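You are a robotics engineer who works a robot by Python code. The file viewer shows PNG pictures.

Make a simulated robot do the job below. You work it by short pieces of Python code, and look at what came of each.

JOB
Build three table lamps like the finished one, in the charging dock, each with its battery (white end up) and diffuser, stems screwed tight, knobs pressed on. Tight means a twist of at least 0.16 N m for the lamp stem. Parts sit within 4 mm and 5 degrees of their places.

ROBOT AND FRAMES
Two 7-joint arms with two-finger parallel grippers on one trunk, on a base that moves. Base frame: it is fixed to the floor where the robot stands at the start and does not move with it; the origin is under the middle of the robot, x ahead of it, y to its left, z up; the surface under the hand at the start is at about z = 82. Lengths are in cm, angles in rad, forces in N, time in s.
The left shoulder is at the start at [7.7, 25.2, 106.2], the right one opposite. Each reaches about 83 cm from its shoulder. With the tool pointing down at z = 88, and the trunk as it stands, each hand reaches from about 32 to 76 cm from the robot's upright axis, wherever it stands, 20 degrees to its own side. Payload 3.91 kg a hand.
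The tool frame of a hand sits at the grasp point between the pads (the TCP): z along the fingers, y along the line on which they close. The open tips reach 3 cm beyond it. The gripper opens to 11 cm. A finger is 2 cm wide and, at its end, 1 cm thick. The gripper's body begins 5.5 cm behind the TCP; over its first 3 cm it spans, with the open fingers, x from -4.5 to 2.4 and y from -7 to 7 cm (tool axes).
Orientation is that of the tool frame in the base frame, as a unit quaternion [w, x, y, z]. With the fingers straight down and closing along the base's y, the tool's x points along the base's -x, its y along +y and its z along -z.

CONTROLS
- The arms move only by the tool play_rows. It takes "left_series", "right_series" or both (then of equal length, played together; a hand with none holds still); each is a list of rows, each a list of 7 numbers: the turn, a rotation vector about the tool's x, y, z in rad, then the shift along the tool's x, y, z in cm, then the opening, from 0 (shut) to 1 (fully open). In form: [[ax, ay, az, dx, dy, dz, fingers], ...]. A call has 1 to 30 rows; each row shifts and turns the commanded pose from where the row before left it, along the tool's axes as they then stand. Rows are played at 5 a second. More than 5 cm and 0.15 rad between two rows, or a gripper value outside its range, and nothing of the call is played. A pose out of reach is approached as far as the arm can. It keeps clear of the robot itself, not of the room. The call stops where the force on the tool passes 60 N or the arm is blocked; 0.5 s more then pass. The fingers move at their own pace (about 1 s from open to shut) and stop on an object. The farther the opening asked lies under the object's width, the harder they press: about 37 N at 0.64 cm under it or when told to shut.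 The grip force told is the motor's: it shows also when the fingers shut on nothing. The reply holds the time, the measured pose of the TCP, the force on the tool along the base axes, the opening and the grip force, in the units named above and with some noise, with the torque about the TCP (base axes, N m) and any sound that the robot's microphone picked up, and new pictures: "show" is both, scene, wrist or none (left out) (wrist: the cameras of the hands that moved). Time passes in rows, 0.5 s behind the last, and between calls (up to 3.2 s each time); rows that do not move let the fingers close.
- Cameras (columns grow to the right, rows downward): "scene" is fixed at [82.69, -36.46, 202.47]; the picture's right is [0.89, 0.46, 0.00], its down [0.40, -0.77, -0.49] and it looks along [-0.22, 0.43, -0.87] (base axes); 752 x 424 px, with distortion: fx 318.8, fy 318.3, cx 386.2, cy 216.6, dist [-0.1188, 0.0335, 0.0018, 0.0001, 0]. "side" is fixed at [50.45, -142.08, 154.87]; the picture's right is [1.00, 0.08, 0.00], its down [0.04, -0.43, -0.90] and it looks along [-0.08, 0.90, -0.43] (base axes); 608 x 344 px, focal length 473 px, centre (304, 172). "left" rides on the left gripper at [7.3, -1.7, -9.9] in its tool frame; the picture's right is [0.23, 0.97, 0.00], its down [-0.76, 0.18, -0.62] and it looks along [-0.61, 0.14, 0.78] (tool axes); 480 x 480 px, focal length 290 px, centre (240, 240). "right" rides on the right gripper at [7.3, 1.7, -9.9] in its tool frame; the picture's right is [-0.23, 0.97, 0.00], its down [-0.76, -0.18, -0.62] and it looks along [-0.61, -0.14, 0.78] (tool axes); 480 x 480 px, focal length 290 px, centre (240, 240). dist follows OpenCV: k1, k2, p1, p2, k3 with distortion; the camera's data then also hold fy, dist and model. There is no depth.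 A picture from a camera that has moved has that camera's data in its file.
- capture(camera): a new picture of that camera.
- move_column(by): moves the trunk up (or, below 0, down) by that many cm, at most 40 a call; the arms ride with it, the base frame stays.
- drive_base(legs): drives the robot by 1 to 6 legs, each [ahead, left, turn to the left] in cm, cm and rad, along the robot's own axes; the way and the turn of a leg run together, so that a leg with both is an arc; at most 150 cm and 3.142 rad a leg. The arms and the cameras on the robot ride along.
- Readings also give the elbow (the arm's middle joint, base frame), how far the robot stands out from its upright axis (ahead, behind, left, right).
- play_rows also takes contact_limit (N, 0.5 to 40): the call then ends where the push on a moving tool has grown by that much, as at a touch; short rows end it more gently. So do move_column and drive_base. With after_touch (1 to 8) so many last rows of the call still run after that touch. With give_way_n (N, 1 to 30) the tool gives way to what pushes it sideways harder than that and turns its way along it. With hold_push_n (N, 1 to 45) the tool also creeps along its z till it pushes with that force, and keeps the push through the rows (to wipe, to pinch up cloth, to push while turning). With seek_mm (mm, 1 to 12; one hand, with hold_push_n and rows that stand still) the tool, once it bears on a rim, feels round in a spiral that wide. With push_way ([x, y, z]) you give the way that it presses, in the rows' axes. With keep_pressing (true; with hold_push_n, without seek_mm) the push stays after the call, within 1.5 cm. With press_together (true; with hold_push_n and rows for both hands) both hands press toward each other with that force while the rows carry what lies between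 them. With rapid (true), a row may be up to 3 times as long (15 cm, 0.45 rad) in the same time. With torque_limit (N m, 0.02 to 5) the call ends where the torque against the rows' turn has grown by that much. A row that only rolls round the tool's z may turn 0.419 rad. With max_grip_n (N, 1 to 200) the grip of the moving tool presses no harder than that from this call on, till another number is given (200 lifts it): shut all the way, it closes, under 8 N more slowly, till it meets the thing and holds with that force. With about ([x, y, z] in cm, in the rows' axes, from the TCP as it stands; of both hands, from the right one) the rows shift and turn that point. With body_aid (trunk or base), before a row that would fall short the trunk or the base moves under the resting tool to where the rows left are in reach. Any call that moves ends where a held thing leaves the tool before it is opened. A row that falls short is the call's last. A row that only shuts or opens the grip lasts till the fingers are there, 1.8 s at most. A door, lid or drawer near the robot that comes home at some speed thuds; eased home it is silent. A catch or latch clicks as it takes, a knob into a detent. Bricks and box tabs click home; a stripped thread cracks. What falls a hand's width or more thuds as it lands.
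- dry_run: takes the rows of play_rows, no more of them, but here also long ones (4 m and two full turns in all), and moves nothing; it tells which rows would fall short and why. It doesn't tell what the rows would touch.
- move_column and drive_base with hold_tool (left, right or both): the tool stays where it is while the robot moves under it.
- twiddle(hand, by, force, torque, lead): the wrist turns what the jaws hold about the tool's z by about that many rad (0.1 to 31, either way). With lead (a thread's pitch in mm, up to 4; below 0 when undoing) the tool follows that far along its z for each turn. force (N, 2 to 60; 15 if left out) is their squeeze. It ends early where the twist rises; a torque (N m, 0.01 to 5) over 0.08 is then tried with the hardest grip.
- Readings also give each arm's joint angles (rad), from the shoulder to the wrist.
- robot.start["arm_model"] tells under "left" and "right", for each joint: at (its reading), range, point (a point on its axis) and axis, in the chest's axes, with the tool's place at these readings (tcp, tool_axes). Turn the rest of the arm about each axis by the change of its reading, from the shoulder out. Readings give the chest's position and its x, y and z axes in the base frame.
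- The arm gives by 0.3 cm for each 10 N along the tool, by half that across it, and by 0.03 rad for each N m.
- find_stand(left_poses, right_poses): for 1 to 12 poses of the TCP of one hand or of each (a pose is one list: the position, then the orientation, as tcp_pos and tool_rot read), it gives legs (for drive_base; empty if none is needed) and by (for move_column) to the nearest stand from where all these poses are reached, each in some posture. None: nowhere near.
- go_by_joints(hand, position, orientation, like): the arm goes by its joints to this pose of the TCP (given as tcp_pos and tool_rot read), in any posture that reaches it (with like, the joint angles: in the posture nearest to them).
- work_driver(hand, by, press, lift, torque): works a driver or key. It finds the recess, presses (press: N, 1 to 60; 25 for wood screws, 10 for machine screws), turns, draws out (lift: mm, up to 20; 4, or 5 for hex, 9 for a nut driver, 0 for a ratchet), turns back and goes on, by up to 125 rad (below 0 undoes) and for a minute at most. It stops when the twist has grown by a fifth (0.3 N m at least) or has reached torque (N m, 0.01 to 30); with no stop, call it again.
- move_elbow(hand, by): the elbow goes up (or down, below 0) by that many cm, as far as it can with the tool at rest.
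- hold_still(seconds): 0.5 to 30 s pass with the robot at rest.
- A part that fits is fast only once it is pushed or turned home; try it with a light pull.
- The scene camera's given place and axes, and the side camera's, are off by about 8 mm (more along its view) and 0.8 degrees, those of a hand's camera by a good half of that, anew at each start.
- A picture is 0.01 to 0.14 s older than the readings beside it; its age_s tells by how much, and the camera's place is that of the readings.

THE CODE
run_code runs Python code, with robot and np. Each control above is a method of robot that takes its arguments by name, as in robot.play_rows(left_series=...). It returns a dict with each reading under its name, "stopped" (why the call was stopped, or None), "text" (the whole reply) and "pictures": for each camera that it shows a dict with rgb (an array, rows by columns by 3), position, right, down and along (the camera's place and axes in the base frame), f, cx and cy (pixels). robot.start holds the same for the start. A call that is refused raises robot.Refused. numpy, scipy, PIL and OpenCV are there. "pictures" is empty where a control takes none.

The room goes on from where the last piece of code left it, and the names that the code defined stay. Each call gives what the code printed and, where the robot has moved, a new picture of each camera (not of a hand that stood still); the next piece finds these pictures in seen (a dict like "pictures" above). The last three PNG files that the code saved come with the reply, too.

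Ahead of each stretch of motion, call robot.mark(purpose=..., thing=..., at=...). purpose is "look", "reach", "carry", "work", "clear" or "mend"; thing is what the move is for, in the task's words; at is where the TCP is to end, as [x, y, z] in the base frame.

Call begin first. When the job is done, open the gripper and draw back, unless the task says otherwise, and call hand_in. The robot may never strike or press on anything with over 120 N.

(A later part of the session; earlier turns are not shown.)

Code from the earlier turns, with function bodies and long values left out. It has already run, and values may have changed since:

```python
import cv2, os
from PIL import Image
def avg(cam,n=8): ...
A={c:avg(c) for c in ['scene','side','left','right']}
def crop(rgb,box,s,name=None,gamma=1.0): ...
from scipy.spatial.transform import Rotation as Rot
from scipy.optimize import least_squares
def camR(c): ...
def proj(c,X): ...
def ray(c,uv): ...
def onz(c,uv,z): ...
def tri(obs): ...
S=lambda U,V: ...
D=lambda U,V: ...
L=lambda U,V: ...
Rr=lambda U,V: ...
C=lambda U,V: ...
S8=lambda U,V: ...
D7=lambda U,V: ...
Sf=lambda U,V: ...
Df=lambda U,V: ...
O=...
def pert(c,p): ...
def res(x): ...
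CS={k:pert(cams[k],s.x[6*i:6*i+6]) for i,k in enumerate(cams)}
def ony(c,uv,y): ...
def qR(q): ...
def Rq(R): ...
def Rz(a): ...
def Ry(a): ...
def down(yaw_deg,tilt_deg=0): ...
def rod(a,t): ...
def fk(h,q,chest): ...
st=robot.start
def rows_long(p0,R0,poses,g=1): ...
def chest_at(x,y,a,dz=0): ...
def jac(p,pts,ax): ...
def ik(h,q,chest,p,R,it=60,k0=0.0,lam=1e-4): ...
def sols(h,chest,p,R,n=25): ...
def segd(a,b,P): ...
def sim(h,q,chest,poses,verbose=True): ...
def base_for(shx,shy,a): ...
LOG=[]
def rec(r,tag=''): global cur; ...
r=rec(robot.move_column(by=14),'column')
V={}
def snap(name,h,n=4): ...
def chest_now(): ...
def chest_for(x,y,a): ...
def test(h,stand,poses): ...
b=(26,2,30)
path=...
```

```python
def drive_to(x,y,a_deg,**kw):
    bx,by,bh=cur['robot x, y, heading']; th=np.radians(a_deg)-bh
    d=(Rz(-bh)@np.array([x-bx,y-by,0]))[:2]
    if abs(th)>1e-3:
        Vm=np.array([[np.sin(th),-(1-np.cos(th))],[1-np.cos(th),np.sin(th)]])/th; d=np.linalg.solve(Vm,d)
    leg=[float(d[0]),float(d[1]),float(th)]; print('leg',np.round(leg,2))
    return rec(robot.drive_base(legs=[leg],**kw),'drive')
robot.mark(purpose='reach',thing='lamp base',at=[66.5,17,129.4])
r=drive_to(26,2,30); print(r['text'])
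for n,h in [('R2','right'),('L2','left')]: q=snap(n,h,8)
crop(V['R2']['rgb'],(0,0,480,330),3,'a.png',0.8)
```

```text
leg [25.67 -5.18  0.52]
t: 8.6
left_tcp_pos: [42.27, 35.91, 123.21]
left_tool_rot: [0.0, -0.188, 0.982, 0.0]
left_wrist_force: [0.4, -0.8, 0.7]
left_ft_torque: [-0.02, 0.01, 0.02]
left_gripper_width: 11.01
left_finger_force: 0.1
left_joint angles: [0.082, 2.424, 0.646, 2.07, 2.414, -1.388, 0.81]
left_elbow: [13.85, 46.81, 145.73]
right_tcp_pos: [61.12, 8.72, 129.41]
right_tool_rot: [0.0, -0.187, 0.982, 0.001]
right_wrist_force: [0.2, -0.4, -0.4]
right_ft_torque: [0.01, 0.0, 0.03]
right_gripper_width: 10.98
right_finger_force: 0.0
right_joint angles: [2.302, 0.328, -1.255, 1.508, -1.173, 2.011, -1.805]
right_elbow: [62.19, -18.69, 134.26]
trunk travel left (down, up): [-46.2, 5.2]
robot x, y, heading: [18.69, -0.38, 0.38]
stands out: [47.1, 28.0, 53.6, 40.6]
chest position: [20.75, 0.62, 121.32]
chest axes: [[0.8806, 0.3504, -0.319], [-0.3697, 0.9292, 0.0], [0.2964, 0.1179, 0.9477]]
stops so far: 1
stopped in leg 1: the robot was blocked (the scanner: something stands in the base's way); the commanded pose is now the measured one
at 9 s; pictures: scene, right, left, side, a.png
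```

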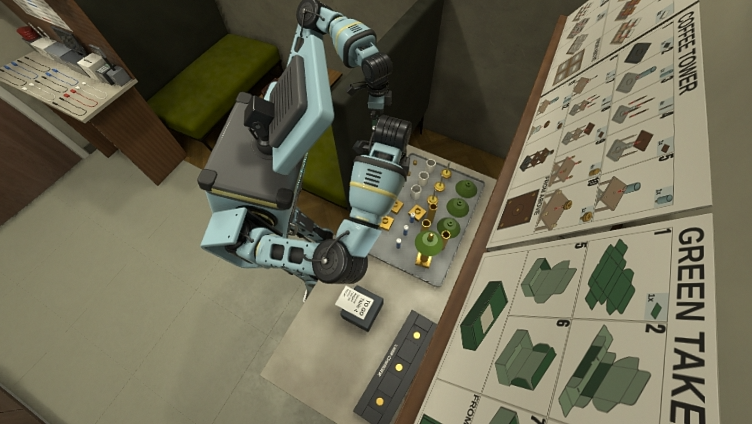

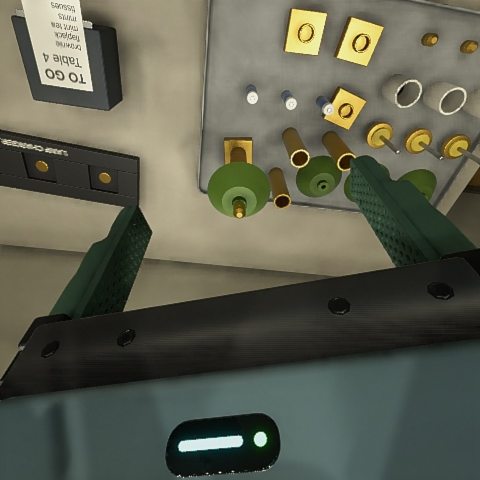

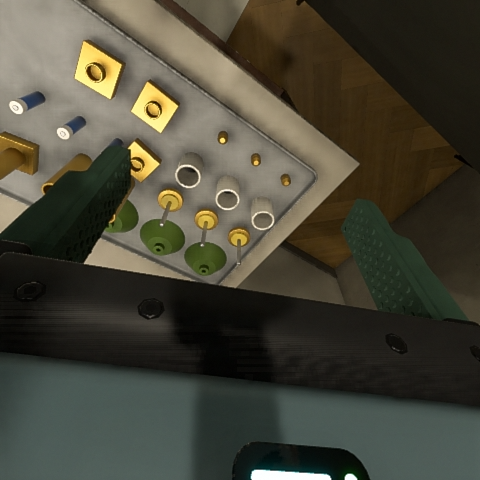

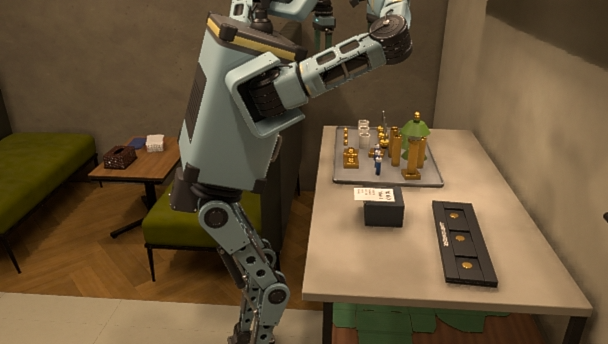

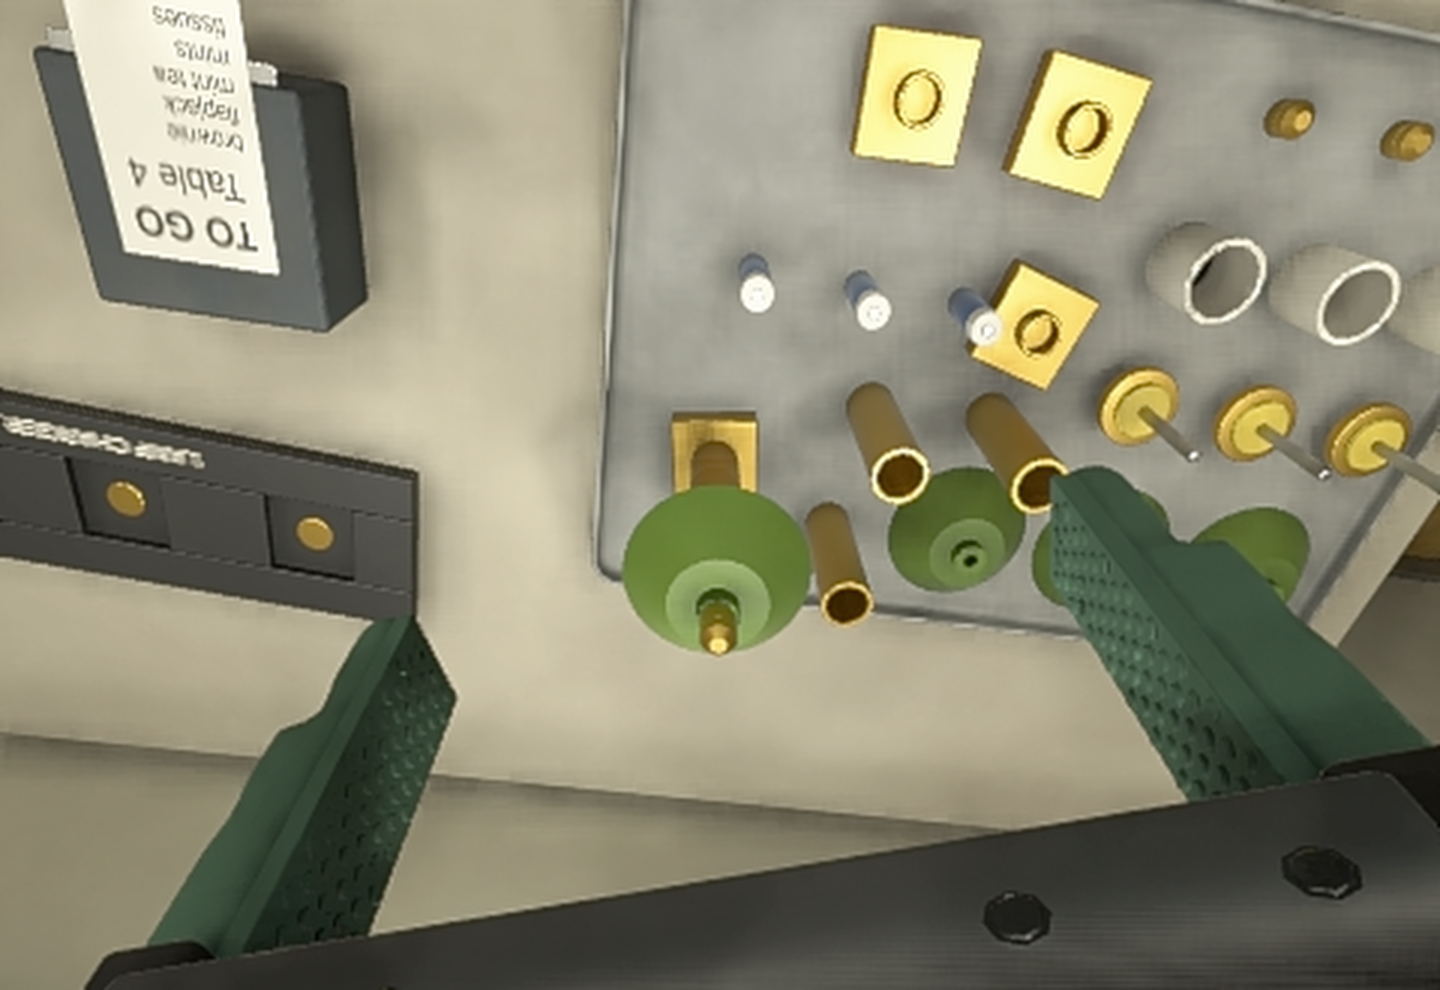

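```python
b=(18.2,1.0,42)
path=[([56,18,103],down(10)),([54.5,18.5,86],down(0)),([56,15,99],down(0)),([72,-12,100],down(-5)),([83,-42,95],down(-5)),([83,-42,87],down(-5)),([83,-42,100],down(-5)),
([68,-8,102],down(0)),([64,24,102],down(0)),([64,24,88],down(0)),([64,24,102],down(0)),([68,-8,102],down(0)),([85,-17,100],down(0)),([85,-17,87],down(0)),([85,-17,105],down(0))]
q=sim('right',cur['right_joint angles'],chest_for(*b),path); t=test('right',b,path); print(t)
if t.startswith('every'):
    robot.mark(purpose='reach',thing='lamp base',at=[54.8,24,129.4])
    r=drive_to(*b); print(r['text'])
    for n,h in [('R3','right'),('L3','left')]: q=snap(n,h,8)
    crop(V['R3']['rgb'],(0,0,480,330),3,'a.png',0.8)
```

```text
[ 56.  18. 103.] q [ 1.91  0.65 -1.54  2.09 -1.55  1.6  -1.14] elb [ 71.  -9. 121.] clr 20.2 
[54.5 18.5 86. ] q [ 1.62  0.57 -1.75  1.97 -1.92  1.37 -0.95] elb [ 69.  -8. 112.] clr 12.8 
[56. 15. 99.] q [ 1.84  0.73 -1.59  2.18 -1.64  1.54 -0.96] elb [ 71. -12. 119.] clr 13.7 
[ 72. -12. 100.] q [ 1.85  1.69 -1.59  2.21 -1.6   1.52 -1.8 ] elb [ 60. -40. 121.] clr 18.7 
[ 83. -42.  95.] q [ 1.83  1.93 -1.75  1.39 -1.51  1.34 -2.86] elb [ 53. -45. 121.] clr 27.5 
[ 83. -42.  87.] q [ 1.84  1.84 -2.02  1.3  -1.41  1.09 -2.9 ] elb [ 55. -43. 120.] clr 45.6 
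[ 83. -42. 100.] q [ 1.84  1.95 -1.6   1.42 -1.54  1.5  -2.86] elb [ 52. -45. 121.] clr 45.6 
[ 68.  -8. 102.] q [ 1.85  1.6  -1.51  2.33 -1.56  1.58 -1.67] elb [ 62. -38. 121.] clr 24.7 
[ 64.  24. 102.] q [ 1.87  0.56 -1.53  1.7  -1.59  1.6  -1.27] elb [ 70.  -6. 120.] clr 16.5 
[64. 24. 88.] q [ 1.66  0.53 -1.65  1.61 -1.79  1.38 -1.3 ] elb [ 69.  -6. 113.] clr 9.0 
[ 64.  24. 102.] q [ 1.87  0.56 -1.53  1.7  -1.59  1.6  -1.27] elb [ 70.  -6. 120.] clr 10.2 
[ 68.  -8. 102.] q [ 1.85  1.6  -1.51  2.33 -1.56  1.58 -1.67] elb [ 62. -38. 121.] clr 16.6 
[ 85. -17. 100.] q [ 1.82  1.58 -1.54  1.69 -1.58  1.52 -2.3 ] elb [ 62. -38. 121.] clr 24.9 
[ 85. -17.  87.] q [ 1.63  1.49 -1.73  1.58 -1.6   1.15 -2.31] elb [ 64. -36. 119.] clr 25.1 
[ 85. -17. 105.] q [ 1.9   1.58 -1.47  1.68 -1.56  1.67 -2.3 ] elb [ 62. -38. 121.] clr 25.9 
every row is in reach
leg [0.31 1.44 0.35]
t: 10.2
left_tcp_pos: [28.0, 43.33, 123.25]
left_tool_rot: [0.001, -0.358, 0.934, 0.0]
left_wrist_force: [-0.3, 0.0, 0.4]
left_ft_torque: [0.02, 0.02, 0.02]
left_gripper_width: 11.01
left_finger_force: 0.1
left_joint angles: [0.082, 2.424, 0.646, 2.07, 2.414, -1.388, 0.81]
left_elbow: [-3.02, 43.82, 145.68]
right_tcp_pos: [54.91, 24.19, 129.64]
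right_tool_rot: [0.0, -0.357, 0.934, 0.002]
right_wrist_force: [-0.5, -0.5, -0.6]
right_ft_torque: [0.0, 0.01, -0.01]
right_gripper_width: 10.98
right_finger_force: 0.2
right_joint angles: [2.304, 0.328, -1.255, 1.508, -1.173, 2.011, -1.805]
right_elbow: [65.5, -1.23, 134.51]
trunk travel left (down, up): [-46.2, 5.2]
robot x, y, heading: [18.39, 0.98, 0.736]
stands out: [47.1, 28.0, 53.5, 40.6]
chest position: [20.01, 2.57, 121.34]
chest axes: [[0.7051, 0.6332, -0.3191], [-0.668, 0.7441, 0.0005], [0.2378, 0.2129, 0.9477]]
stops so far: 1
at 10 s; pictures: scene, right, left, side, a.png
```

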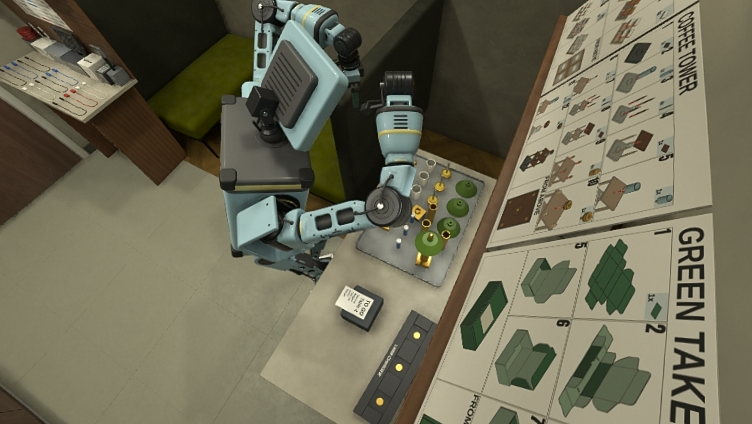

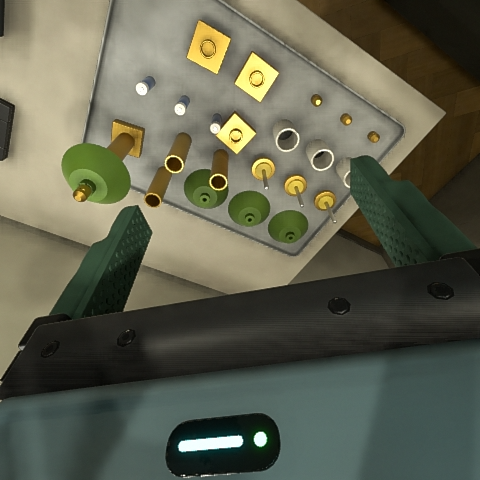

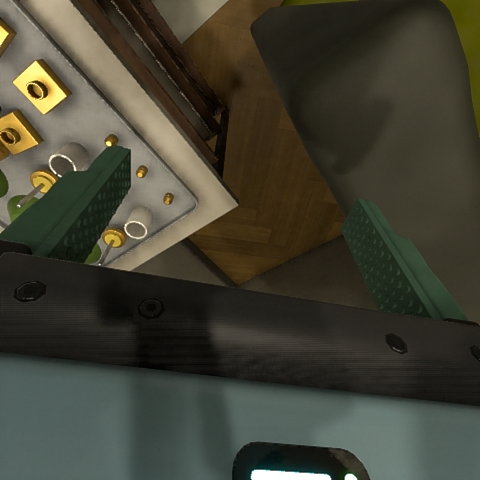

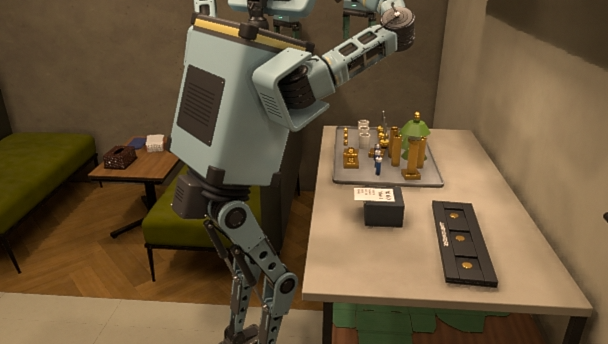

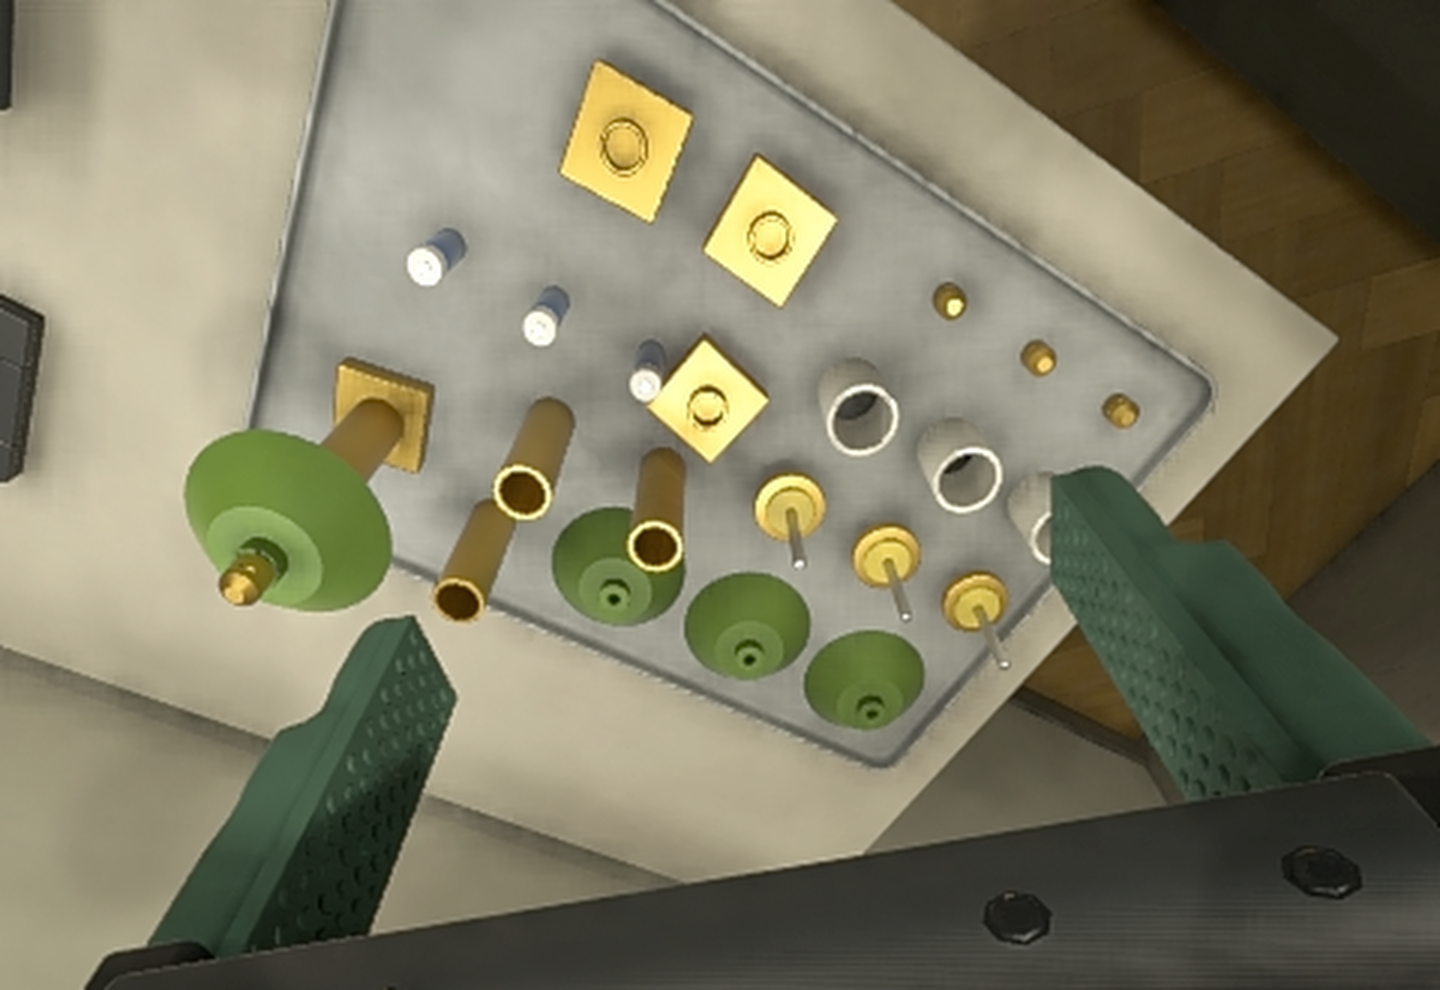

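```python
def mount(v):
    Rc=camR(v); return v['R'].T@(v['position']-v['tcp']), v['R'].T@Rc
for h in 'RL':
    ms=[mount(V[h+str(i)]) for i in range(4)]
    print(np.array([m[0] for m in ms])); print(np.array([np.degrees(Rot.from_matrix(m[1]@ms[0][1].T).as_rotvec()) for m in ms]))
def nomR(s):
    al=np.array([-7.3,-1.7*s,9.4]); al/=np.linalg.norm(al); rt=np.array([-1.7*s,7.3,0]); rt/=np.linalg.norm(rt); return np.array([rt,np.cross(al,rt),al]).T
print(nomR(1).round(4).tolist()); print(np.mean([mount(V['R%d'%i])[1] for i in range(4)],0).round(4).tolist())
T3=lambda U,Vv:np.array([U/3,Vv/3])
R1c=lambda U,Vv:np.array([280+U/5,40+Vv/5]); L1c=lambda U,Vv:np.array([90+U/4,110+Vv/4]); R1d=lambda U,Vv:np.array([120+U/8,220+Vv/8])
V['S0']=A['scene'];V['D0']=A['side'];V['S0']['hand']='scene';V['D0']['hand']='side'
OB={n:{dict(sc='S0',sd='D0',lc='L0',rc='R0')[k]:v for k,v in o.items()} for n,o in O.items()}
def add(view,f,**kw):
    for n,uv in kw.items(): OB.setdefault(n,{})[view]=f(*uv)
add('R1',R1c,b1c1=(484,266),b1c2=(651,219),b1c3=(638,385),b1c4=(485,424),b2c1=(771,180),b2c2=(937,161),b2c3=(891,336),b2c4=(730,358),b3c1=(780,458),b3c2=(917,458),b3c3=(851,594),bat2=(579,624),bat3=(760,584),stemB=(922,781))
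add('R1',R1d,p1=(975,313),p2=(605,359),p3=(247,405))
add('L1',L1c,b1c1=(319,210),b1c2=(445,228),b1c3=(432,338),b1c4=(315,320),b2c1=(524,249),b2c2=(642,280),b2c3=(607,379),b2c4=(498,347),b3c1=(525,427),b3c2=(624,466),b3c3=(582,543),b3c4=(487,508),bat1=(191,468),bat2=(330,493),bat3=(465,518),dif1=(734,488),dif2=(889,517),rod1=(695,674),rod2=(848,697),rod3=(995,722))
add('R2',T3,b1c1=(874,25),b1c2=(983,38),b1c3=(955,167),b1c4=(852,155),b2c1=(1053,51),b2c2=(1152,80),b2c3=(1100,199),b2c4=(1005,169),b3c1=(1021,261),b3c2=(1099,303),b3c3=(1047,389),bat1=(757,293),bat2=(874,312),bat3=(985,330),stemA=(900,476),stemC=(847,604),dif1=(1226,280),dif2=(1359,302),rod1=(1194,456),rod2=(1325,475),p1=(315,534),p2=(126,498),sh1=(969,560),finknob=(718,646))
add('R3',T3,b1c1=(598,60),b1c2=(693,117),b1c3=(652,223),b1c4=(559,173),b2c1=(757,154),b2c2=(838,218),b2c3=(781,307),b2c4=(703,249),b3c1=(706,337),b3c2=(769,400),b3c3=(711,462),b3c4=(649,407),bat1=(426,266),bat2=(540,328),bat3=(645,385),stemA=(523,492),stemB=(655,546),stemC=(459,600),dif1=(863,419),dif2=(967,479),rod1=(799,564),rod2=(906,617),rod3=(1005,664),sh1=(614,598),sh2=(749,659),sh3=(872,713),finknob=(236,591),tabc2=(1339,339))
add('S0',S8,sh1=(645,663),sh2=(719,499),sh3=(789,346))
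def BA(OB,x0=None,sig_px=0.35,verbose=True,fixed={}):
    global MT,VP,PT
    views=sorted({k for o in OB.values() for k in o}); nm=[n for n in OB if len(OB[n])>=2]
    hv=[k for k in views if V[k]['hand'] in('left','right')]
    P0=np.array([PT[n] if n in globals().get('PT',{}) else tri([(V[k],uv) for k,uv in OB[n].items()])[0] for n in nm])
    cn=['right','left','scene','side']; nv=len(hv)
    byv={k:([i for i,n in enumerate(nm) if k in OB[n]],np.array([OB[n][k] for n in nm if k in OB[n]])) for k in views}
    def unpack(x): return dict(zip(cn,x[:24].reshape(4,6))),dict(zip(hv,x[24:24+6*nv].reshape(-1,6))),x[24+6*nv:].reshape(-1,3)
    def f(x):
        mt,vp,P=unpack(x); r=[]
        for c in cn: sg=(.3,.005) if c in('left','right') else (.7,.01); r+=[mt[c][:3]/sg[0],mt[c][3:]/sg[1]]
        for k in hv: r+=[vp[k][:3]/0.06,vp[k][3:]/0.0015]
        for k in views:
            c=calib(V[k],mt[V[k]['hand']],vp.get(k)); idx,uv=byv[k]
            if len(idx): r.append(((proj(c,P[idx])-uv)/sig_px).ravel())
        return np.concatenate(r)
    s=least_squares(f,np.r_[np.zeros(24+6*nv),P0.ravel()],loss='soft_l1',x_scale='jac',max_nfev=30)
    MT,VP,P=unpack(s.x); PT=dict(zip(nm,P))
    cov=np.linalg.inv(s.jac.T@s.jac); sdv=np.sqrt(np.diag(cov))
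    for i,c in enumerate(cn): print(c,MT[c]*[1,1,1,57.3,57.3,57.3],'+-',sdv[6*i:6*i+6]*[1,1,1,57.3,57.3,57.3])
    for k in hv: print(k,VP[k]*[1,1,1,57.3,57.3,57.3])
    if verbose:
      for n in nm: print(n,PT[n],{k:round(float(np.linalg.norm(proj(cam(k),PT[n])[0]-uv)),1) for k,uv in OB[n].items()})
def calib(v,m,vp=None):
    d={k:v[k] for k in ('f','cx','cy','fy','dist') if k in v}; Rc=camR(v)
    pos=v['position']+Rc@m[:3]; R=Rc@Rot.from_rotvec(m[3:]).as_matrix()
    if vp is not None: pos=pos+vp[:3]; R=Rot.from_rotvec(vp[3:]).as_matrix()@R
    d['position']=pos; d['right'],d['down'],d['along']=R.T; return d
def cam(k): 
    c=calib(V[k],MT[V[k]['hand']],VP.get(k)); c['rgb']=V[k]['rgb']; return c
for n in ['prc1','knob1','knob2','knob3']: OB.pop(n,None)
BA(OB)
```

```text
[[  7.37   1.72  -9.89]
 [  7.31   1.63 -10.02]
 [  7.39   1.65 -10.02]
 [  7.31   1.68  -9.87]]
[[ 0.    0.    0.  ]
 [ 0.1  -0.07  0.27]
 [-0.1  -0.04  0.22]
 [ 0.02  0.08  0.21]]
[[ 7.3  -1.72 -9.76]
 [ 7.48 -1.85 -9.96]
 [ 7.3  -1.68 -9.85]
 [ 7.46 -1.79 -9.81]]
[[ 0.    0.    0.  ]
 [-0.03  0.07  0.06]
 [-0.03 -0.02  0.12]
 [-0.09  0.1   0.04]]
[[-0.2268, -0.7615, -0.6072], [0.9739, -0.1773, -0.1414], [0.0, -0.6234, 0.7819]]
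[[-0.2268, -0.7617, -0.607], [0.9739, -0.1777, -0.141], [-0.0005, -0.6231, 0.7821]]
right [ 0.    0.14 -0.37  0.03 -0.05  0.25] +- [0.18 0.24 0.34 0.18 0.16 0.16]
left [-0.04  0.17  0.68 -0.05 -0.16 -0.04] +- [0.2  0.25 0.36 0.22 0.21 0.17]
scene [ 0.1   0.12  0.73 -0.74  0.45  0.32] +- [0.49 0.45 0.47 0.19 0.22 0.21]
side [ 0.38  0.57 -0.42  0.06  0.07 -0.22] +- [0.58 0.59 0.66 0.17 0.19 0.28]
L0 [-0.02  0.    0.04  0.03 -0.    0.  ]
L1 [ 0.04 -0.   -0.05 -0.04 -0.   -0.01]
R0 [-0.01 -0.07  0.   -0.07  0.02 -0.05]
R1 [ 0.    0.01 -0.01  0.04  0.01  0.08]
R2 [-0.02  0.07  0.01  0.04 -0.02 -0.02]
R3 [ 0.01 -0.    0.01 -0.    0.   -0.01]
b1boss [54.84 18.6  84.98] {'S0': 0.6, 'L0': 0.0, 'R0': 0.1}
b2boss [54.89 27.65 84.85] {'S0': 0.1, 'L0': 0.0}
b1c1 [52.21 15.72 83.53] {'L0': 0.6, 'R0': 0.1, 'S0': 0.4, 'D0': 0.3, 'R1': 0.8, 'L1': 0.2, 'R2': 0.3, 'R3': 0.5}
b1c2 [51.95 21.31 83.42] {'L0': 0.4, 'R0': 0.9, 'S0': 0.9, 'R1': 0.3, 'L1': 0.7, 'R2': 0.4, 'R3': 0.6}
b1c3 [57.53 21.49 83.56] {'L0': 0.1, 'R0': 0.2, 'S0': 1.1, 'R1': 0.4, 'L1': 0.2, 'R2': 0.7, 'R3': 0.3}
b1c4 [57.7  15.95 83.66] {'L0': 0.2, 'R0': 0.4, 'S0': 0.6, 'D0': 0.1, 'R1': 0.1, 'L1': 0.2, 'R2': 0.8, 'R3': 0.5}
b2c1 [51.84 25.03 83.65] {'L0': 0.1, 'S0': 0.3, 'R1': 2.0, 'L1': 0.5, 'R2': 0.7, 'R3': 0.2}
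b2c2 [52.31 30.63 83.44] {'L0': 0.3, 'S0': 0.8, 'R1': 0.1, 'L1': 0.1, 'R2': 0.3, 'R3': 0.2}
b2c3 [57.84 30.18 83.61] {'L0': 0.3, 'S0': 0.4, 'R1': 0.5, 'L1': 0.3, 'R2': 0.2, 'R3': 0.1}
b2c4 [57.29 24.64 83.52] {'L0': 0.4, 'S0': 0.2, 'R1': 0.6, 'L1': 0.3, 'R2': 1.5, 'R3': 0.2}
b3c1 [61.47 26.86 83.71] {'L0': 0.4, 'S0': 0.1, 'R1': 0.9, 'L1': 0.2, 'R2': 0.2, 'R3': 0.8}
b3c2 [63.   32.36 83.41] {'L0': 0.3, 'S0': 0.3, 'R1': 0.3, 'L1': 0.5, 'R2': 0.2, 'R3': 0.2}
bat1 [64.38 11.54 88.1 ] {'S0': 0.1, 'D0': 0.2, 'L1': 0.4, 'R2': 0.0, 'R3': 0.2}
bat2 [64.39 18.12 88.11] {'S0': 0.1, 'D0': 0.3, 'R0': 0.7, 'R1': 0.0, 'L1': 0.4, 'R2': 0.2, 'R3': 0.2}
bat3 [64.48 24.61 87.97] {'S0': 0.3, 'D0': 0.2, 'R1': 0.4, 'L1': 0.3, 'R2': 0.1, 'R3': 0.0}
dif1 [60.27 37.2  87.23] {'S0': 0.1, 'D0': 0.4, 'L0': 0.1, 'L1': 0.1, 'R2': 0.1, 'R3': 0.1}
dif2 [60.29 45.25 87.19] {'S0': 0.2, 'D0': 0.1, 'L0': 0.1, 'L1': 0.2, 'R2': 0.1, 'R3': 0.2}
dif3 [60.38 53.22 87.16] {'S0': 0.1, 'D0': 0.1}
rod1 [68.44 37.24 92.06] {'S0': 0.9, 'D0': 0.3, 'L1': 0.2, 'R2': 0.1, 'R3': 0.1}
rod2 [68.44 45.34 92.01] {'S0': 0.4, 'D0': 0.2, 'L1': 0.2, 'R2': 0.2, 'R3': 0.1}
rod3 [68.41 53.43 91.96] {'S0': 0.8, 'D0': 0.1, 'L1': 0.2, 'R3': 0.3}
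stemA [71.42 20.65 93.33] {'S0': 0.2, 'D0': 0.4, 'R2': 0.1, 'R3': 0.1}
stemB [70.93 28.67 93.26] {'S0': 0.1, 'D0': 0.3, 'R1': 0.3, 'R3': 0.3}
stemC [80.   19.66 93.26] {'S0': 0.1, 'D0': 0.4, 'R2': 0.1, 'R3': 0.0}
finknob [ 75.86  10.94 105.73] {'S0': 0.2, 'D0': 0.2, 'R2': 0.5, 'R3': 0.4}
p1 [ 85.59 -16.74  82.64] {'S0': 0.1, 'D0': 0.2, 'R1': 0.3, 'R2': 0.1}
p2 [ 84.63 -29.31  82.72] {'S0': 0.1, 'D0': 0.2, 'R1': 0.2, 'R2': 0.3}
p3 [ 83.75 -41.9   82.81] {'S0': 0.2, 'D0': 0.1, 'R1': 0.1}
dockc1 [80.24 -9.47 83.37] {'S0': 0.0, 'D0': 0.0}
dockc2 [ 77.3  -48.45  83.64] {'S0': 0.4, 'D0': 0.3}
tabc1 [ 43.25 -54.08  80.72] {'S0': 0.1, 'D0': 0.1}
tabc2 [42.76 63.41 80.8 ] {'S0': 0.1, 'D0': 0.8, 'L0': 0.1, 'R3': 0.2}
b3c3 [68.37 31.14 83.35] {'R1': 0.7, 'L1': 1.0, 'R2': 0.5, 'R3': 0.4}
b3c4 [66.89 25.77 83.88] {'L1': 0.1, 'R3': 0.1}
sh1 [79.57 29.17 85.93] {'R2': 0.3, 'R3': 0.2, 'S0': 0.2}
sh2 [79.51 40.21 86.12] {'R3': 0.1, 'S0': 0.1}
sh3 [79.5  51.38 85.97] {'R3': 0.0, 'S0': 0.0}
at 10 s; pictures: none, as the robot has not moved
```

```python
def nomMount(h):
    s=1 if h=='right' else -1
    return np.array([7.33,1.7*s,-9.92]),nomR(s)
def toolcam(h,m=None):
    p,R=nomMount(h); v=dict(position=p,right=R[:,0],down=R[:,1],along=R[:,2],f=289.5,cx=240.,cy=240.)
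    return calib(v,MT[h] if m is None else m)
for h in ['right','left']:
    print(h,proj(toolcam(h),[[1,-5.5,3],[-1,-5.5,3],[1,5.5,3],[-1,5.5,3]]),toolcam(h)['position'])
a=np.hstack([crop(V['R3']['rgb'],(90,190,170,290),8,gamma=.7),crop(V['R0']['rgb'],(335,140,415,240),8,gamma=.7)]); Image.fromarray(a).save('a.png')
a=np.hstack([crop(V['L0']['rgb'],(70,135,150,235),8,gamma=.7),crop(V['L1']['rgb'],(330,185,410,285),8,gamma=.7)]); Image.fromarray(a).save('b.png')
crop(V['D1']['rgb'],(270,0,360,80),10,'c.png',.7)
```

```text
right [[134.79 201.11]
 [150.58 230.58]
 [347.86 154.68]
 [348.04 190.98]] [  7.45   1.73 -10.29]
left [[125.14 147.04]
 [125.8  186.7 ]
 [354.85 196.69]
 [337.39 228.54]] [ 6.78 -1.62 -9.5 ]
at 10 s; pictures: a.png, b.png, c.png
```

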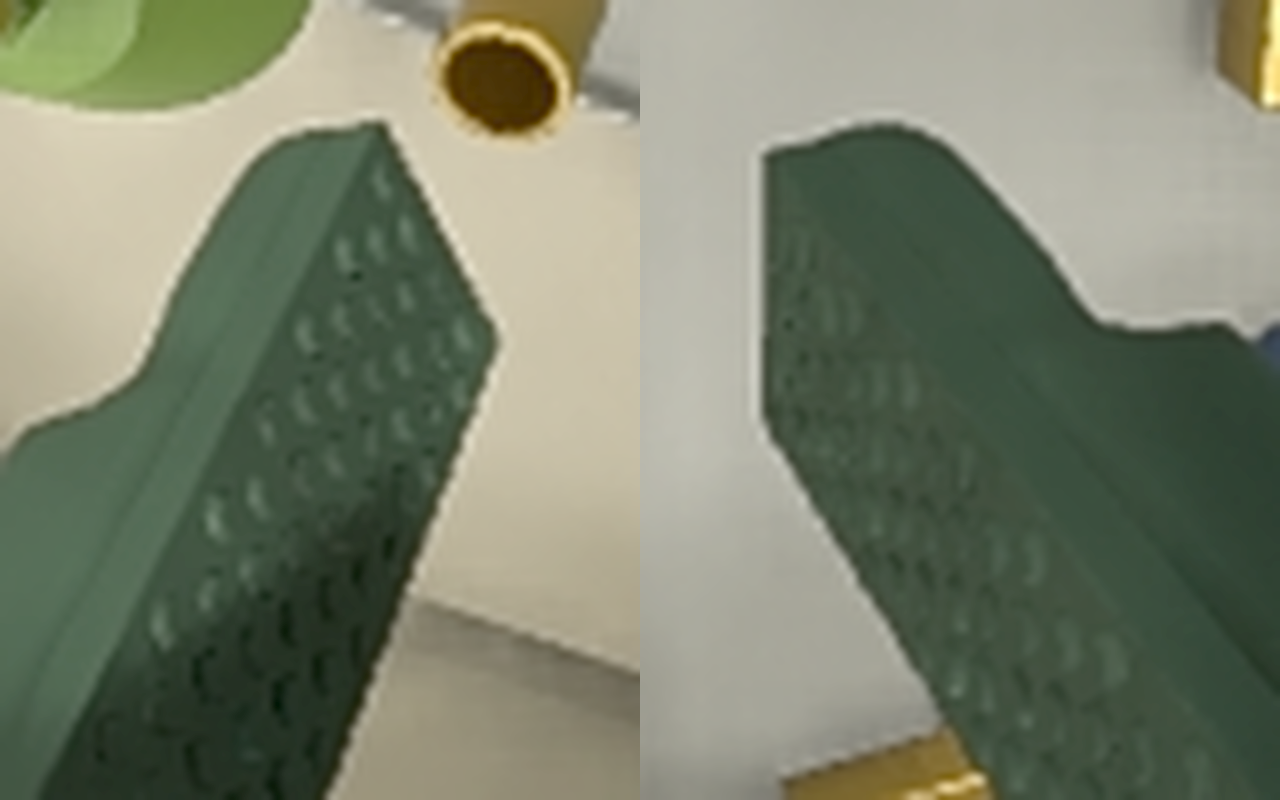

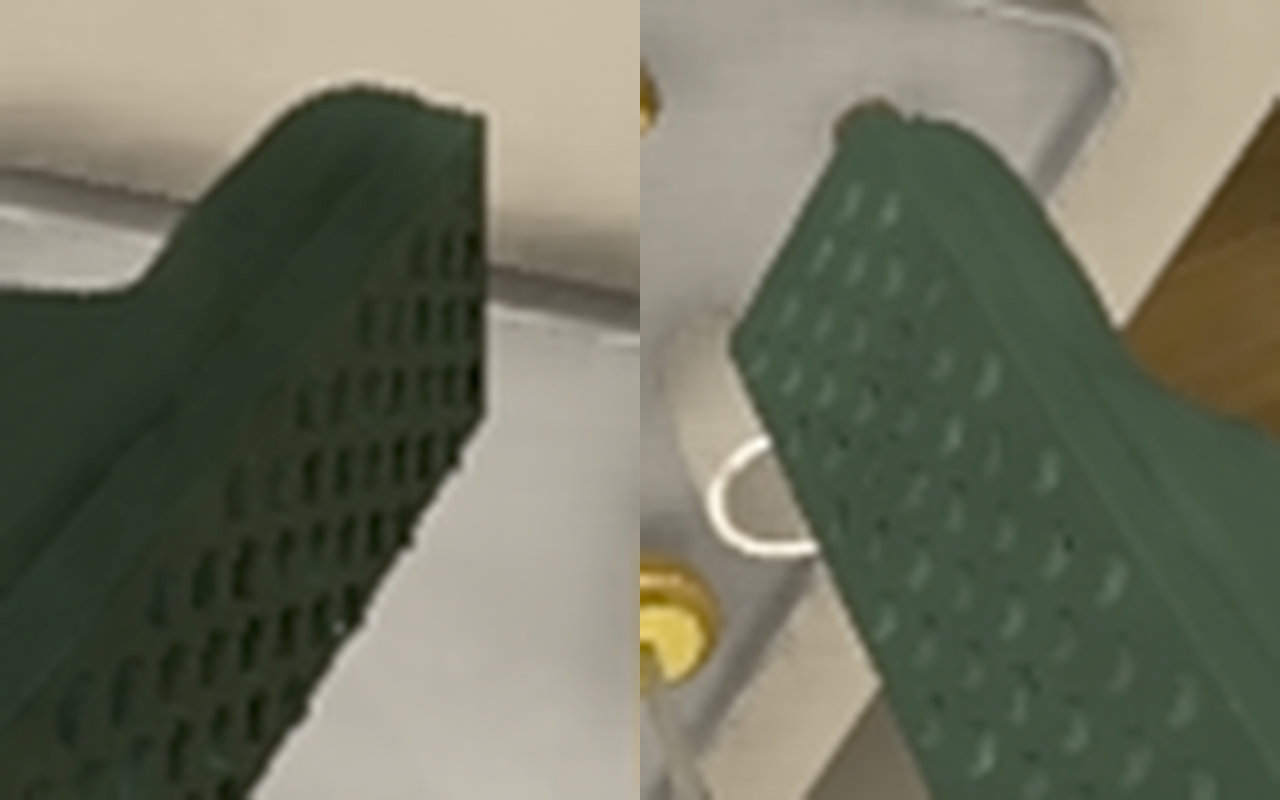

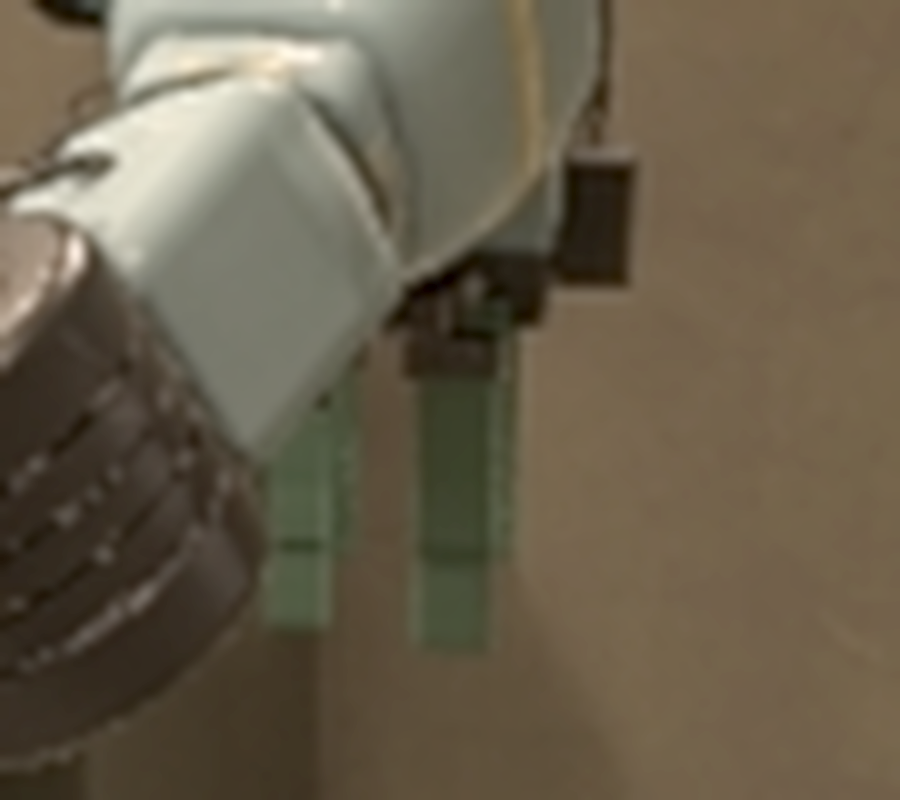

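```python
FT={'right':np.array([[137.9,205.3],[152.4,232.3],[350.4,159.3],[350.4,192.3]]),'left':np.array([[130.9,149.5],[130.9,186.9],[358.3,198.7],[341,228.5]])}
def BA(OB,sig_px=0.35,verbose=True,extra=None):
    global MT,VP,PT,FP
    views=sorted({k for o in OB.values() for k in o}); nm=[n for n in OB if len(OB[n])>=2]
    hv=[k for k in views if V[k]['hand'] in('left','right')]
    P0=np.array([PT[n] if n in PT else tri([(cam(k),uv) for k,uv in OB[n].items()])[0] for n in nm])
    cn=['right','left','scene','side']; nv=len(hv)
    byv={k:([i for i,n in enumerate(nm) if k in OB[n]],np.array([OB[n][k] for n in nm if k in OB[n]])) for k in views}
    def unpack(x): return dict(zip(cn,x[:24].reshape(4,6))),dict(zip(hv,x[26:26+6*nv].reshape(-1,6))),x[26+6*nv:].reshape(-1,3)
    def f(x):
        mt,vp,P=unpack(x); r=[]; w,zt=x[24:26]
        for c in cn: sg=(.3,.005) if c in('left','right') else (.7,.01); r+=[mt[c][:3]/sg[0],mt[c][3:]/sg[1]]
        for k in hv: r+=[vp[k][:3]/0.05,vp[k][3:]/0.0012]
        r.append([(w-.95)/.1,(zt-2.97)/.06])
        for h in FT: r.append(((proj(toolcam(h,mt[h]),[[w,-5.5,zt],[-w,-5.5,zt],[w,5.5,zt],[-w,5.5,zt]])-FT[h])/0.5).ravel())
        for k in views:
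            c=calib(V[k],mt[V[k]['hand']],vp.get(k)); idx,uv=byv[k]
            if len(idx): r.append(((proj(c,P[idx])-uv)/sig_px).ravel())
        if extra: r.append(extra(mt,vp,dict(zip(nm,P))))
        return np.concatenate(r)
    x0=np.r_[np.concatenate([MT[c] for c in cn]),.95,2.97,np.concatenate([VP.get(k,np.zeros(6)) for k in hv]),P0.ravel()]
    s=least_squares(f,x0,loss='soft_l1',x_scale='jac',max_nfev=20)
    MT,VP,P=unpack(s.x); PT=dict(zip(nm,P)); FP=s.x[24:26]; w,zt=FP
    cov=np.linalg.inv(s.jac.T@s.jac); sdv=np.sqrt(np.diag(cov))
    for i,c in enumerate(cn): print(c,MT[c]*[1,1,1,57.3,57.3,57.3],'+-',sdv[6*i:6*i+6]*[1,1,1,57.3,57.3,57.3])
    print('finger',FP,[ (proj(toolcam(h),[[w,-5.5,zt],[-w,-5.5,zt],[w,5.5,zt],[-w,5.5,zt]])-FT[h]).ravel().round(1) for h in FT])
    for k in hv: print(k,VP[k]*[1,1,1,57.3,57.3,57.3])
    if verbose:
      for n in nm: print(n,PT[n],{k:round(float(np.linalg.norm(proj(cam(k),PT[n])[0]-uv)),1) for k,uv in OB[n].items()})
from scipy.ndimage import map_coordinates, gaussian_filter1d
def samp(c,X):
    uv=proj(c,X.reshape(-1,3))-0.5; im=c['rgb'].astype(np.float32)
    o=np.stack([map_coordinates(im[...,i],[uv[:,1],uv[:,0]],order=1,mode='nearest') for i in range(3)],-1)
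    return o.reshape(X.shape[:-1]+(3,))
def rect(c,ctr,z,half=4,n=400,gamma=1):
    # top view: x up, y left
    t=(np.arange(n)+.5)/n*2*half-half; X=np.zeros((n,n,3)); X[...,0]=ctr[0]-t[:,None]; X[...,1]=ctr[1]-t[None,:]; X[...,2]=z
    uv=(proj(c,X.reshape(-1,3))-0.5).astype(np.float32)
    im=cv2.remap(c['rgb'],uv[:,0].reshape(n,n),uv[:,1].reshape(n,n),cv2.INTER_CUBIC)
    return (255*(im/255.)**gamma).astype(np.uint8)
def edges(c,P,N,w,pol=0,wt=None):
    # search along 3D direction N from points P; returns offsets and strengths
    ts=np.linspace(-w*1.6,w*1.6,65); X=P[:,None,:]+ts[None,:,None]*N[:,None,:]
    I=samp(c,X); pxs=np.linalg.norm(proj(c,P+N*0.1)-proj(c,P),axis=1).mean()*10*(ts[1]-ts[0])
    G=gaussian_filter1d(I,max(0.5/pxs,.7),axis=1,order=1)/pxs
    g=np.linalg.norm(G,axis=2) if pol==0 else pol*(G@(np.array(wt) if wt is not None else np.ones(3)/1.7))
    g2=np.where(np.abs(ts)<=w,g,-1e9); i=g2.argmax(1); k=np.arange(len(P))
    a,b,d=g[k,i-1],g[k,i],g[k,i+1]; ok=(b>=a)&(b>=d)&(b>0)
    off=np.where(ok,0.5*(a-d)/np.minimum(a-2*b+d,-1e-9),0)
    return ts[i]+off*(ts[1]-ts[0]),np.where(ok,b,0)
def fit_square(c,x,y,z,yaw,half,w=0.25,sides=(0,1,2,3),pol=0,wt=None,fixhalf=False,span=0.8):
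    p=np.array([x,y,yaw,half],float)
    for it in range(3):
        Q=[];Sd=[];W=[]
        for sdn in sides:
            a=p[2]+sdn*np.pi/2; n=np.array([np.cos(a),np.sin(a),0]); t=np.array([-n[1],n[0],0])
            P=np.array([p[0],p[1],z])+n*p[3]+np.linspace(-span,span,21)[:,None]*p[3]*t
            o,g=edges(c,P,np.tile(n,(21,1)),w if it==0 else w*.6,pol,wt); m=g>max(2,0.3*np.median(g)); Q.append((P+o[:,None]*n)[m]); Sd+= [sdn]*m.sum()
        Q=np.vstack(Q);Sd=np.array(Sd)
        f=lambda q:np.r_[(Q[:,0]-q[0])*np.cos(q[2]+Sd*np.pi/2)+(Q[:,1]-q[1])*np.sin(q[2]+Sd*np.pi/2)-q[3],(q[3]-half)*(100 if fixhalf else 0.01)]
        s=least_squares(f,p,loss='cauchy',f_scale=0.03); p=s.x
    return p,np.median(np.abs(s.fun)),Q
def fit_circle(c,x,y,z,r,w=0.15,pol=0,wt=None,arc=(0,360),fixr=False):
    p=np.array([x,y,r],float)
    for it in range(3):
        a=np.radians(np.linspace(arc[0],arc[1],72,endpoint=False)); n=np.c_[np.cos(a),np.sin(a),0*a]
        P=np.array([p[0],p[1],z])+n*p[2]; o,g=edges(c,P,n,w if it==0 else w*.7,pol,wt); m=g>max(2,0.3*np.median(g)); Q=(P+o[:,None]*n)[m]
        f=lambda q:np.r_[np.hypot(Q[:,0]-q[0],Q[:,1]-q[1])-q[2],(q[2]-r)*(100 if fixr else 0.01)]
        s=least_squares(f,p,loss='cauchy',f_scale=0.03); p=s.x
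    return p,np.median(np.abs(s.fun)),Q
BA(OB,verbose=False)
def sq_init(b):
    c=np.array([PT[b+'c%d'%i] for i in (1,2,3,4)]); m=c.mean(0); d=(c[2]+c[3]-c[0]-c[1]); return m,np.arctan2(d[1],d[0])
for b in ['b1','b2','b3']:
    m,yw=sq_init(b); print(b,m,np.degrees(yw))
    for k in ['R2','R3','L2','L1']:
        p,e,Q=fit_square(cam(k),*m,yw,2.8,pol=-1,wt=[.7,.3,-.7]); print('  ',k,p*[1,1,57.3,1],round(e,3))
for n,r in [('stemA',1.3),('stemB',1.3),('stemC',1.3)]:
    for k in ['R2','R3']:
        p,e,Q=fit_circle(cam(k),*PT[n],r,w=.25,pol=1); p2,e2,Q=fit_circle(cam(k),*PT[n],1.6,w=.2,pol=-1); print(n,k,PT[n],p,round(e,3),p2,round(e2,3))
for n in ['bat1','bat2','bat3','p1','p2','p3','finknob']: print(n,PT[n])
```

```text
right [-0.13  0.02 -0.41  0.07 -0.06  0.33] +- [0.04 0.05 0.06 0.14 0.13 0.09]
left [-0.28  0.17  0.58  0.05 -0.08 -0.01] +- [0.05 0.06 0.06 0.15 0.16 0.1 ]
scene [ 0.01  0.22  0.84 -0.71  0.39  0.41] +- [0.45 0.4  0.31 0.18 0.21 0.17]
side [ 0.23  0.56 -0.31  0.08  0.07 -0.08] +- [0.48 0.5  0.53 0.16 0.16 0.24]
finger [0.94 2.97] [array([ 0. , -0.2,  0.1,  0.1, -0.1, -0.3, -0.1,  0.4]), array([-0.2,  0.3, -0. , -0.2, -0.2,  0. ,  0.5, -0.1])]
L0 [-0.02  0.02  0.02  0.03  0.    0.01]
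L1 [ 0.03 -0.   -0.05 -0.03  0.   -0.02]
R0 [ 0.01 -0.08  0.   -0.07 -0.   -0.05]
R1 [ 0.01  0.   -0.01  0.02 -0.    0.06]
R2 [-0.02  0.05  0.01  0.03 -0.   -0.01]
R3 [-0.01 -0.01  0.02 -0.    0.02  0.  ]
b1 [54.69 18.45 83.66] 2.123511968348826
   R2 [54.71 18.47  2.16  2.76] 0.016
   R3 [54.71 18.41  2.33  2.76] 0.016
   L2 [54.66 18.48  2.5   2.77] 0.017
   L1 [54.7  18.38  2.45  2.77] 0.022
b2 [54.67 27.44 83.67] -4.399380687719502
   R2 [54.72 27.49 -4.72  2.75] 0.017
   R3 [54.71 27.48 -4.73  2.77] 0.009
   L2 [54.65 27.54 -4.75  2.77] 0.016
   L1 [54.68 27.45 -4.59  2.78] 0.016
b3 [64.76 28.84 83.68] -12.185531925481554
   R2 [ 64.82  28.82 -14.03   2.74] 0.014
   R3 [ 64.83  28.82 -13.86   2.79] 0.014
   L2 [ 64.74  28.87 -14.47   2.77] 0.013
   L1 [ 64.78  28.8  -13.87   2.77] 0.01
stemA R2 [71.25 20.47 93.38] [71.28 20.48  1.27] 0.015 [71.28 20.49  1.61] 0.019
stemA R3 [71.25 20.47 93.38] [71.34 20.48  1.28] 0.012 [71.35 20.47  1.61] 0.018
stemB R2 [70.76 28.48 93.32] [70.81 28.55  1.29] 0.011 [70.8  28.52  1.61] 0.017
stemB R3 [70.76 28.48 93.32] [70.85 28.54  1.27] 0.01 [70.84 28.54  1.62] 0.018
stemC R2 [79.81 19.47 93.29] [79.9  19.49  1.28] 0.02 [79.87 19.5   1.61] 0.027
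stemC R3 [79.81 19.47 93.29] [80.   19.47  1.29] 0.02 [79.84 19.46  1.52] 0.015
bat1 [64.2  11.38 88.18]
bat2 [64.21 17.95 88.19]
bat3 [64.31 24.43 88.05]
p1 [ 85.34 -16.87  82.67]
p2 [ 84.37 -29.41  82.74]
p3 [ 83.46 -41.99  82.84]
finknob [ 75.69  10.77 105.73]
at 10 s; pictures: none, as the robot has not moved
```

```python
def onvert(c,uv,xy):
    d=ray(c,uv); o=c['position']; t=((np.array(xy[:2])-o[:2])@d[:2])/(d[:2]@d[:2]); X=o+t*d; return X
print('base bottom',onvert(cam('R0'),Rr(453,166),PT['b1c1']),onvert(cam('R0'),Rr(437,345),PT['b1c4']),onvert(cam('L0'),L(216,69),PT['b1c1']),onvert(cam('L0'),L(367,92),PT['b1c2']),onvert(cam('L0'),L(476,113),PT['b2c1']))
for k in ['R0','L0']:
    for z in (84.9,85.1):
        p,e,_=fit_circle(cam(k),54.7,18.45,z,1.0,w=.15,pol=1); print(k,z,p,e)
print(fit_circle(cam('R3'),54.7,18.45,85,1.2,w=.12)[:2],fit_circle(cam('R3'),54.7,18.45,85,1.0,w=.1)[:2])
for n in ['bat1','bat2','bat3']:
    for k in ['R2','R3']: print(n,k,fit_circle(cam(k),*PT[n],.85,w=.2,pol=-1)[:2])
print('bat bottom',onvert(cam('D0'),D(429,748),PT['bat1']))
for k in ['R2','R3']:
    for z in (99,99.5,100): print('fin shade',k,z,fit_circle(cam(k),75.7,10.8,z,5.2,w=.5,pol=1,wt=[.3,-.6,.7])[:2])
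Image.fromarray(np.hstack([rect(cam('R2'),(85,-23),83.4,11,660,.6),rect(cam('R1'),(85,-23),83.4,11,660,.6)])).save('a.png')
Image.fromarray(np.hstack([rect(cam('R0'),(54.7,18.45),85.0,4,500),rect(cam('L0'),(54.7,18.45),85.0,4,500),rect(cam('R3'),(54.7,18.45),85.0,4,500)])).save('b.png')
crop(V['R3']['rgb'],(130,100,350,250),6,'c.png',.7)
```

```text
base bottom [52.02 15.59 81.99] [57.52 15.81 81.88] [52.07 15.63 81.98] [51.8  21.07 81.97] [51.67 25.11 82.16]
R0 84.9 [54.84 18.61  0.98] 0.010735917028348196
R0 85.1 [54.74 18.49  0.98] 0.010155732545728102
L0 84.9 [54.98 18.4   0.97] 0.01188444137822875
L0 85.1 [54.83 18.42  0.97] 0.01370383036718914
(array([54.77, 18.53,  1.22]), np.float64(0.026993916980400767)) (array([54.65, 18.43,  1.08]), np.float64(0.01330755802058381))
bat1 R2 (array([64.25, 11.43,  0.91]), np.float64(0.009350757848332836))
bat1 R3 (array([64.31, 11.37,  0.89]), np.float64(0.013586028935793748))
bat2 R2 (array([64.26, 17.96,  0.9 ]), np.float64(0.014547435641166784))
bat2 R3 (array([64.29, 17.92,  0.89]), np.float64(0.01689863935602187))
bat3 R2 (array([64.3 , 24.5 ,  0.86]), np.float64(0.021993843582735817))
bat3 R3 (array([64.34, 24.47,  0.88]), np.float64(0.017886040496783884))
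bat bottom [64.33 11.37 81.81]
fin shade R2 99 (array([75.75, 10.76,  4.99]), np.float64(0.016967314591929128))
fin shade R2 99.5 (array([75.47, 10.72,  4.92]), np.float64(0.016814216251882286))
fin shade R2 100 (array([75.2 , 10.67,  4.86]), np.float64(0.01665739795843013))
fin shade R3 99 (array([75.87, 10.7 ,  5.01]), np.float64(0.017278594559612337))
fin shade R3 99.5 (array([75.53, 10.82,  4.95]), np.float64(0.017021823082674636))
fin shade R3 100 (array([75.19, 10.94,  4.89]), np.float64(0.016738047384035504))
at 10 s; pictures: a.png, b.png, c.png
```

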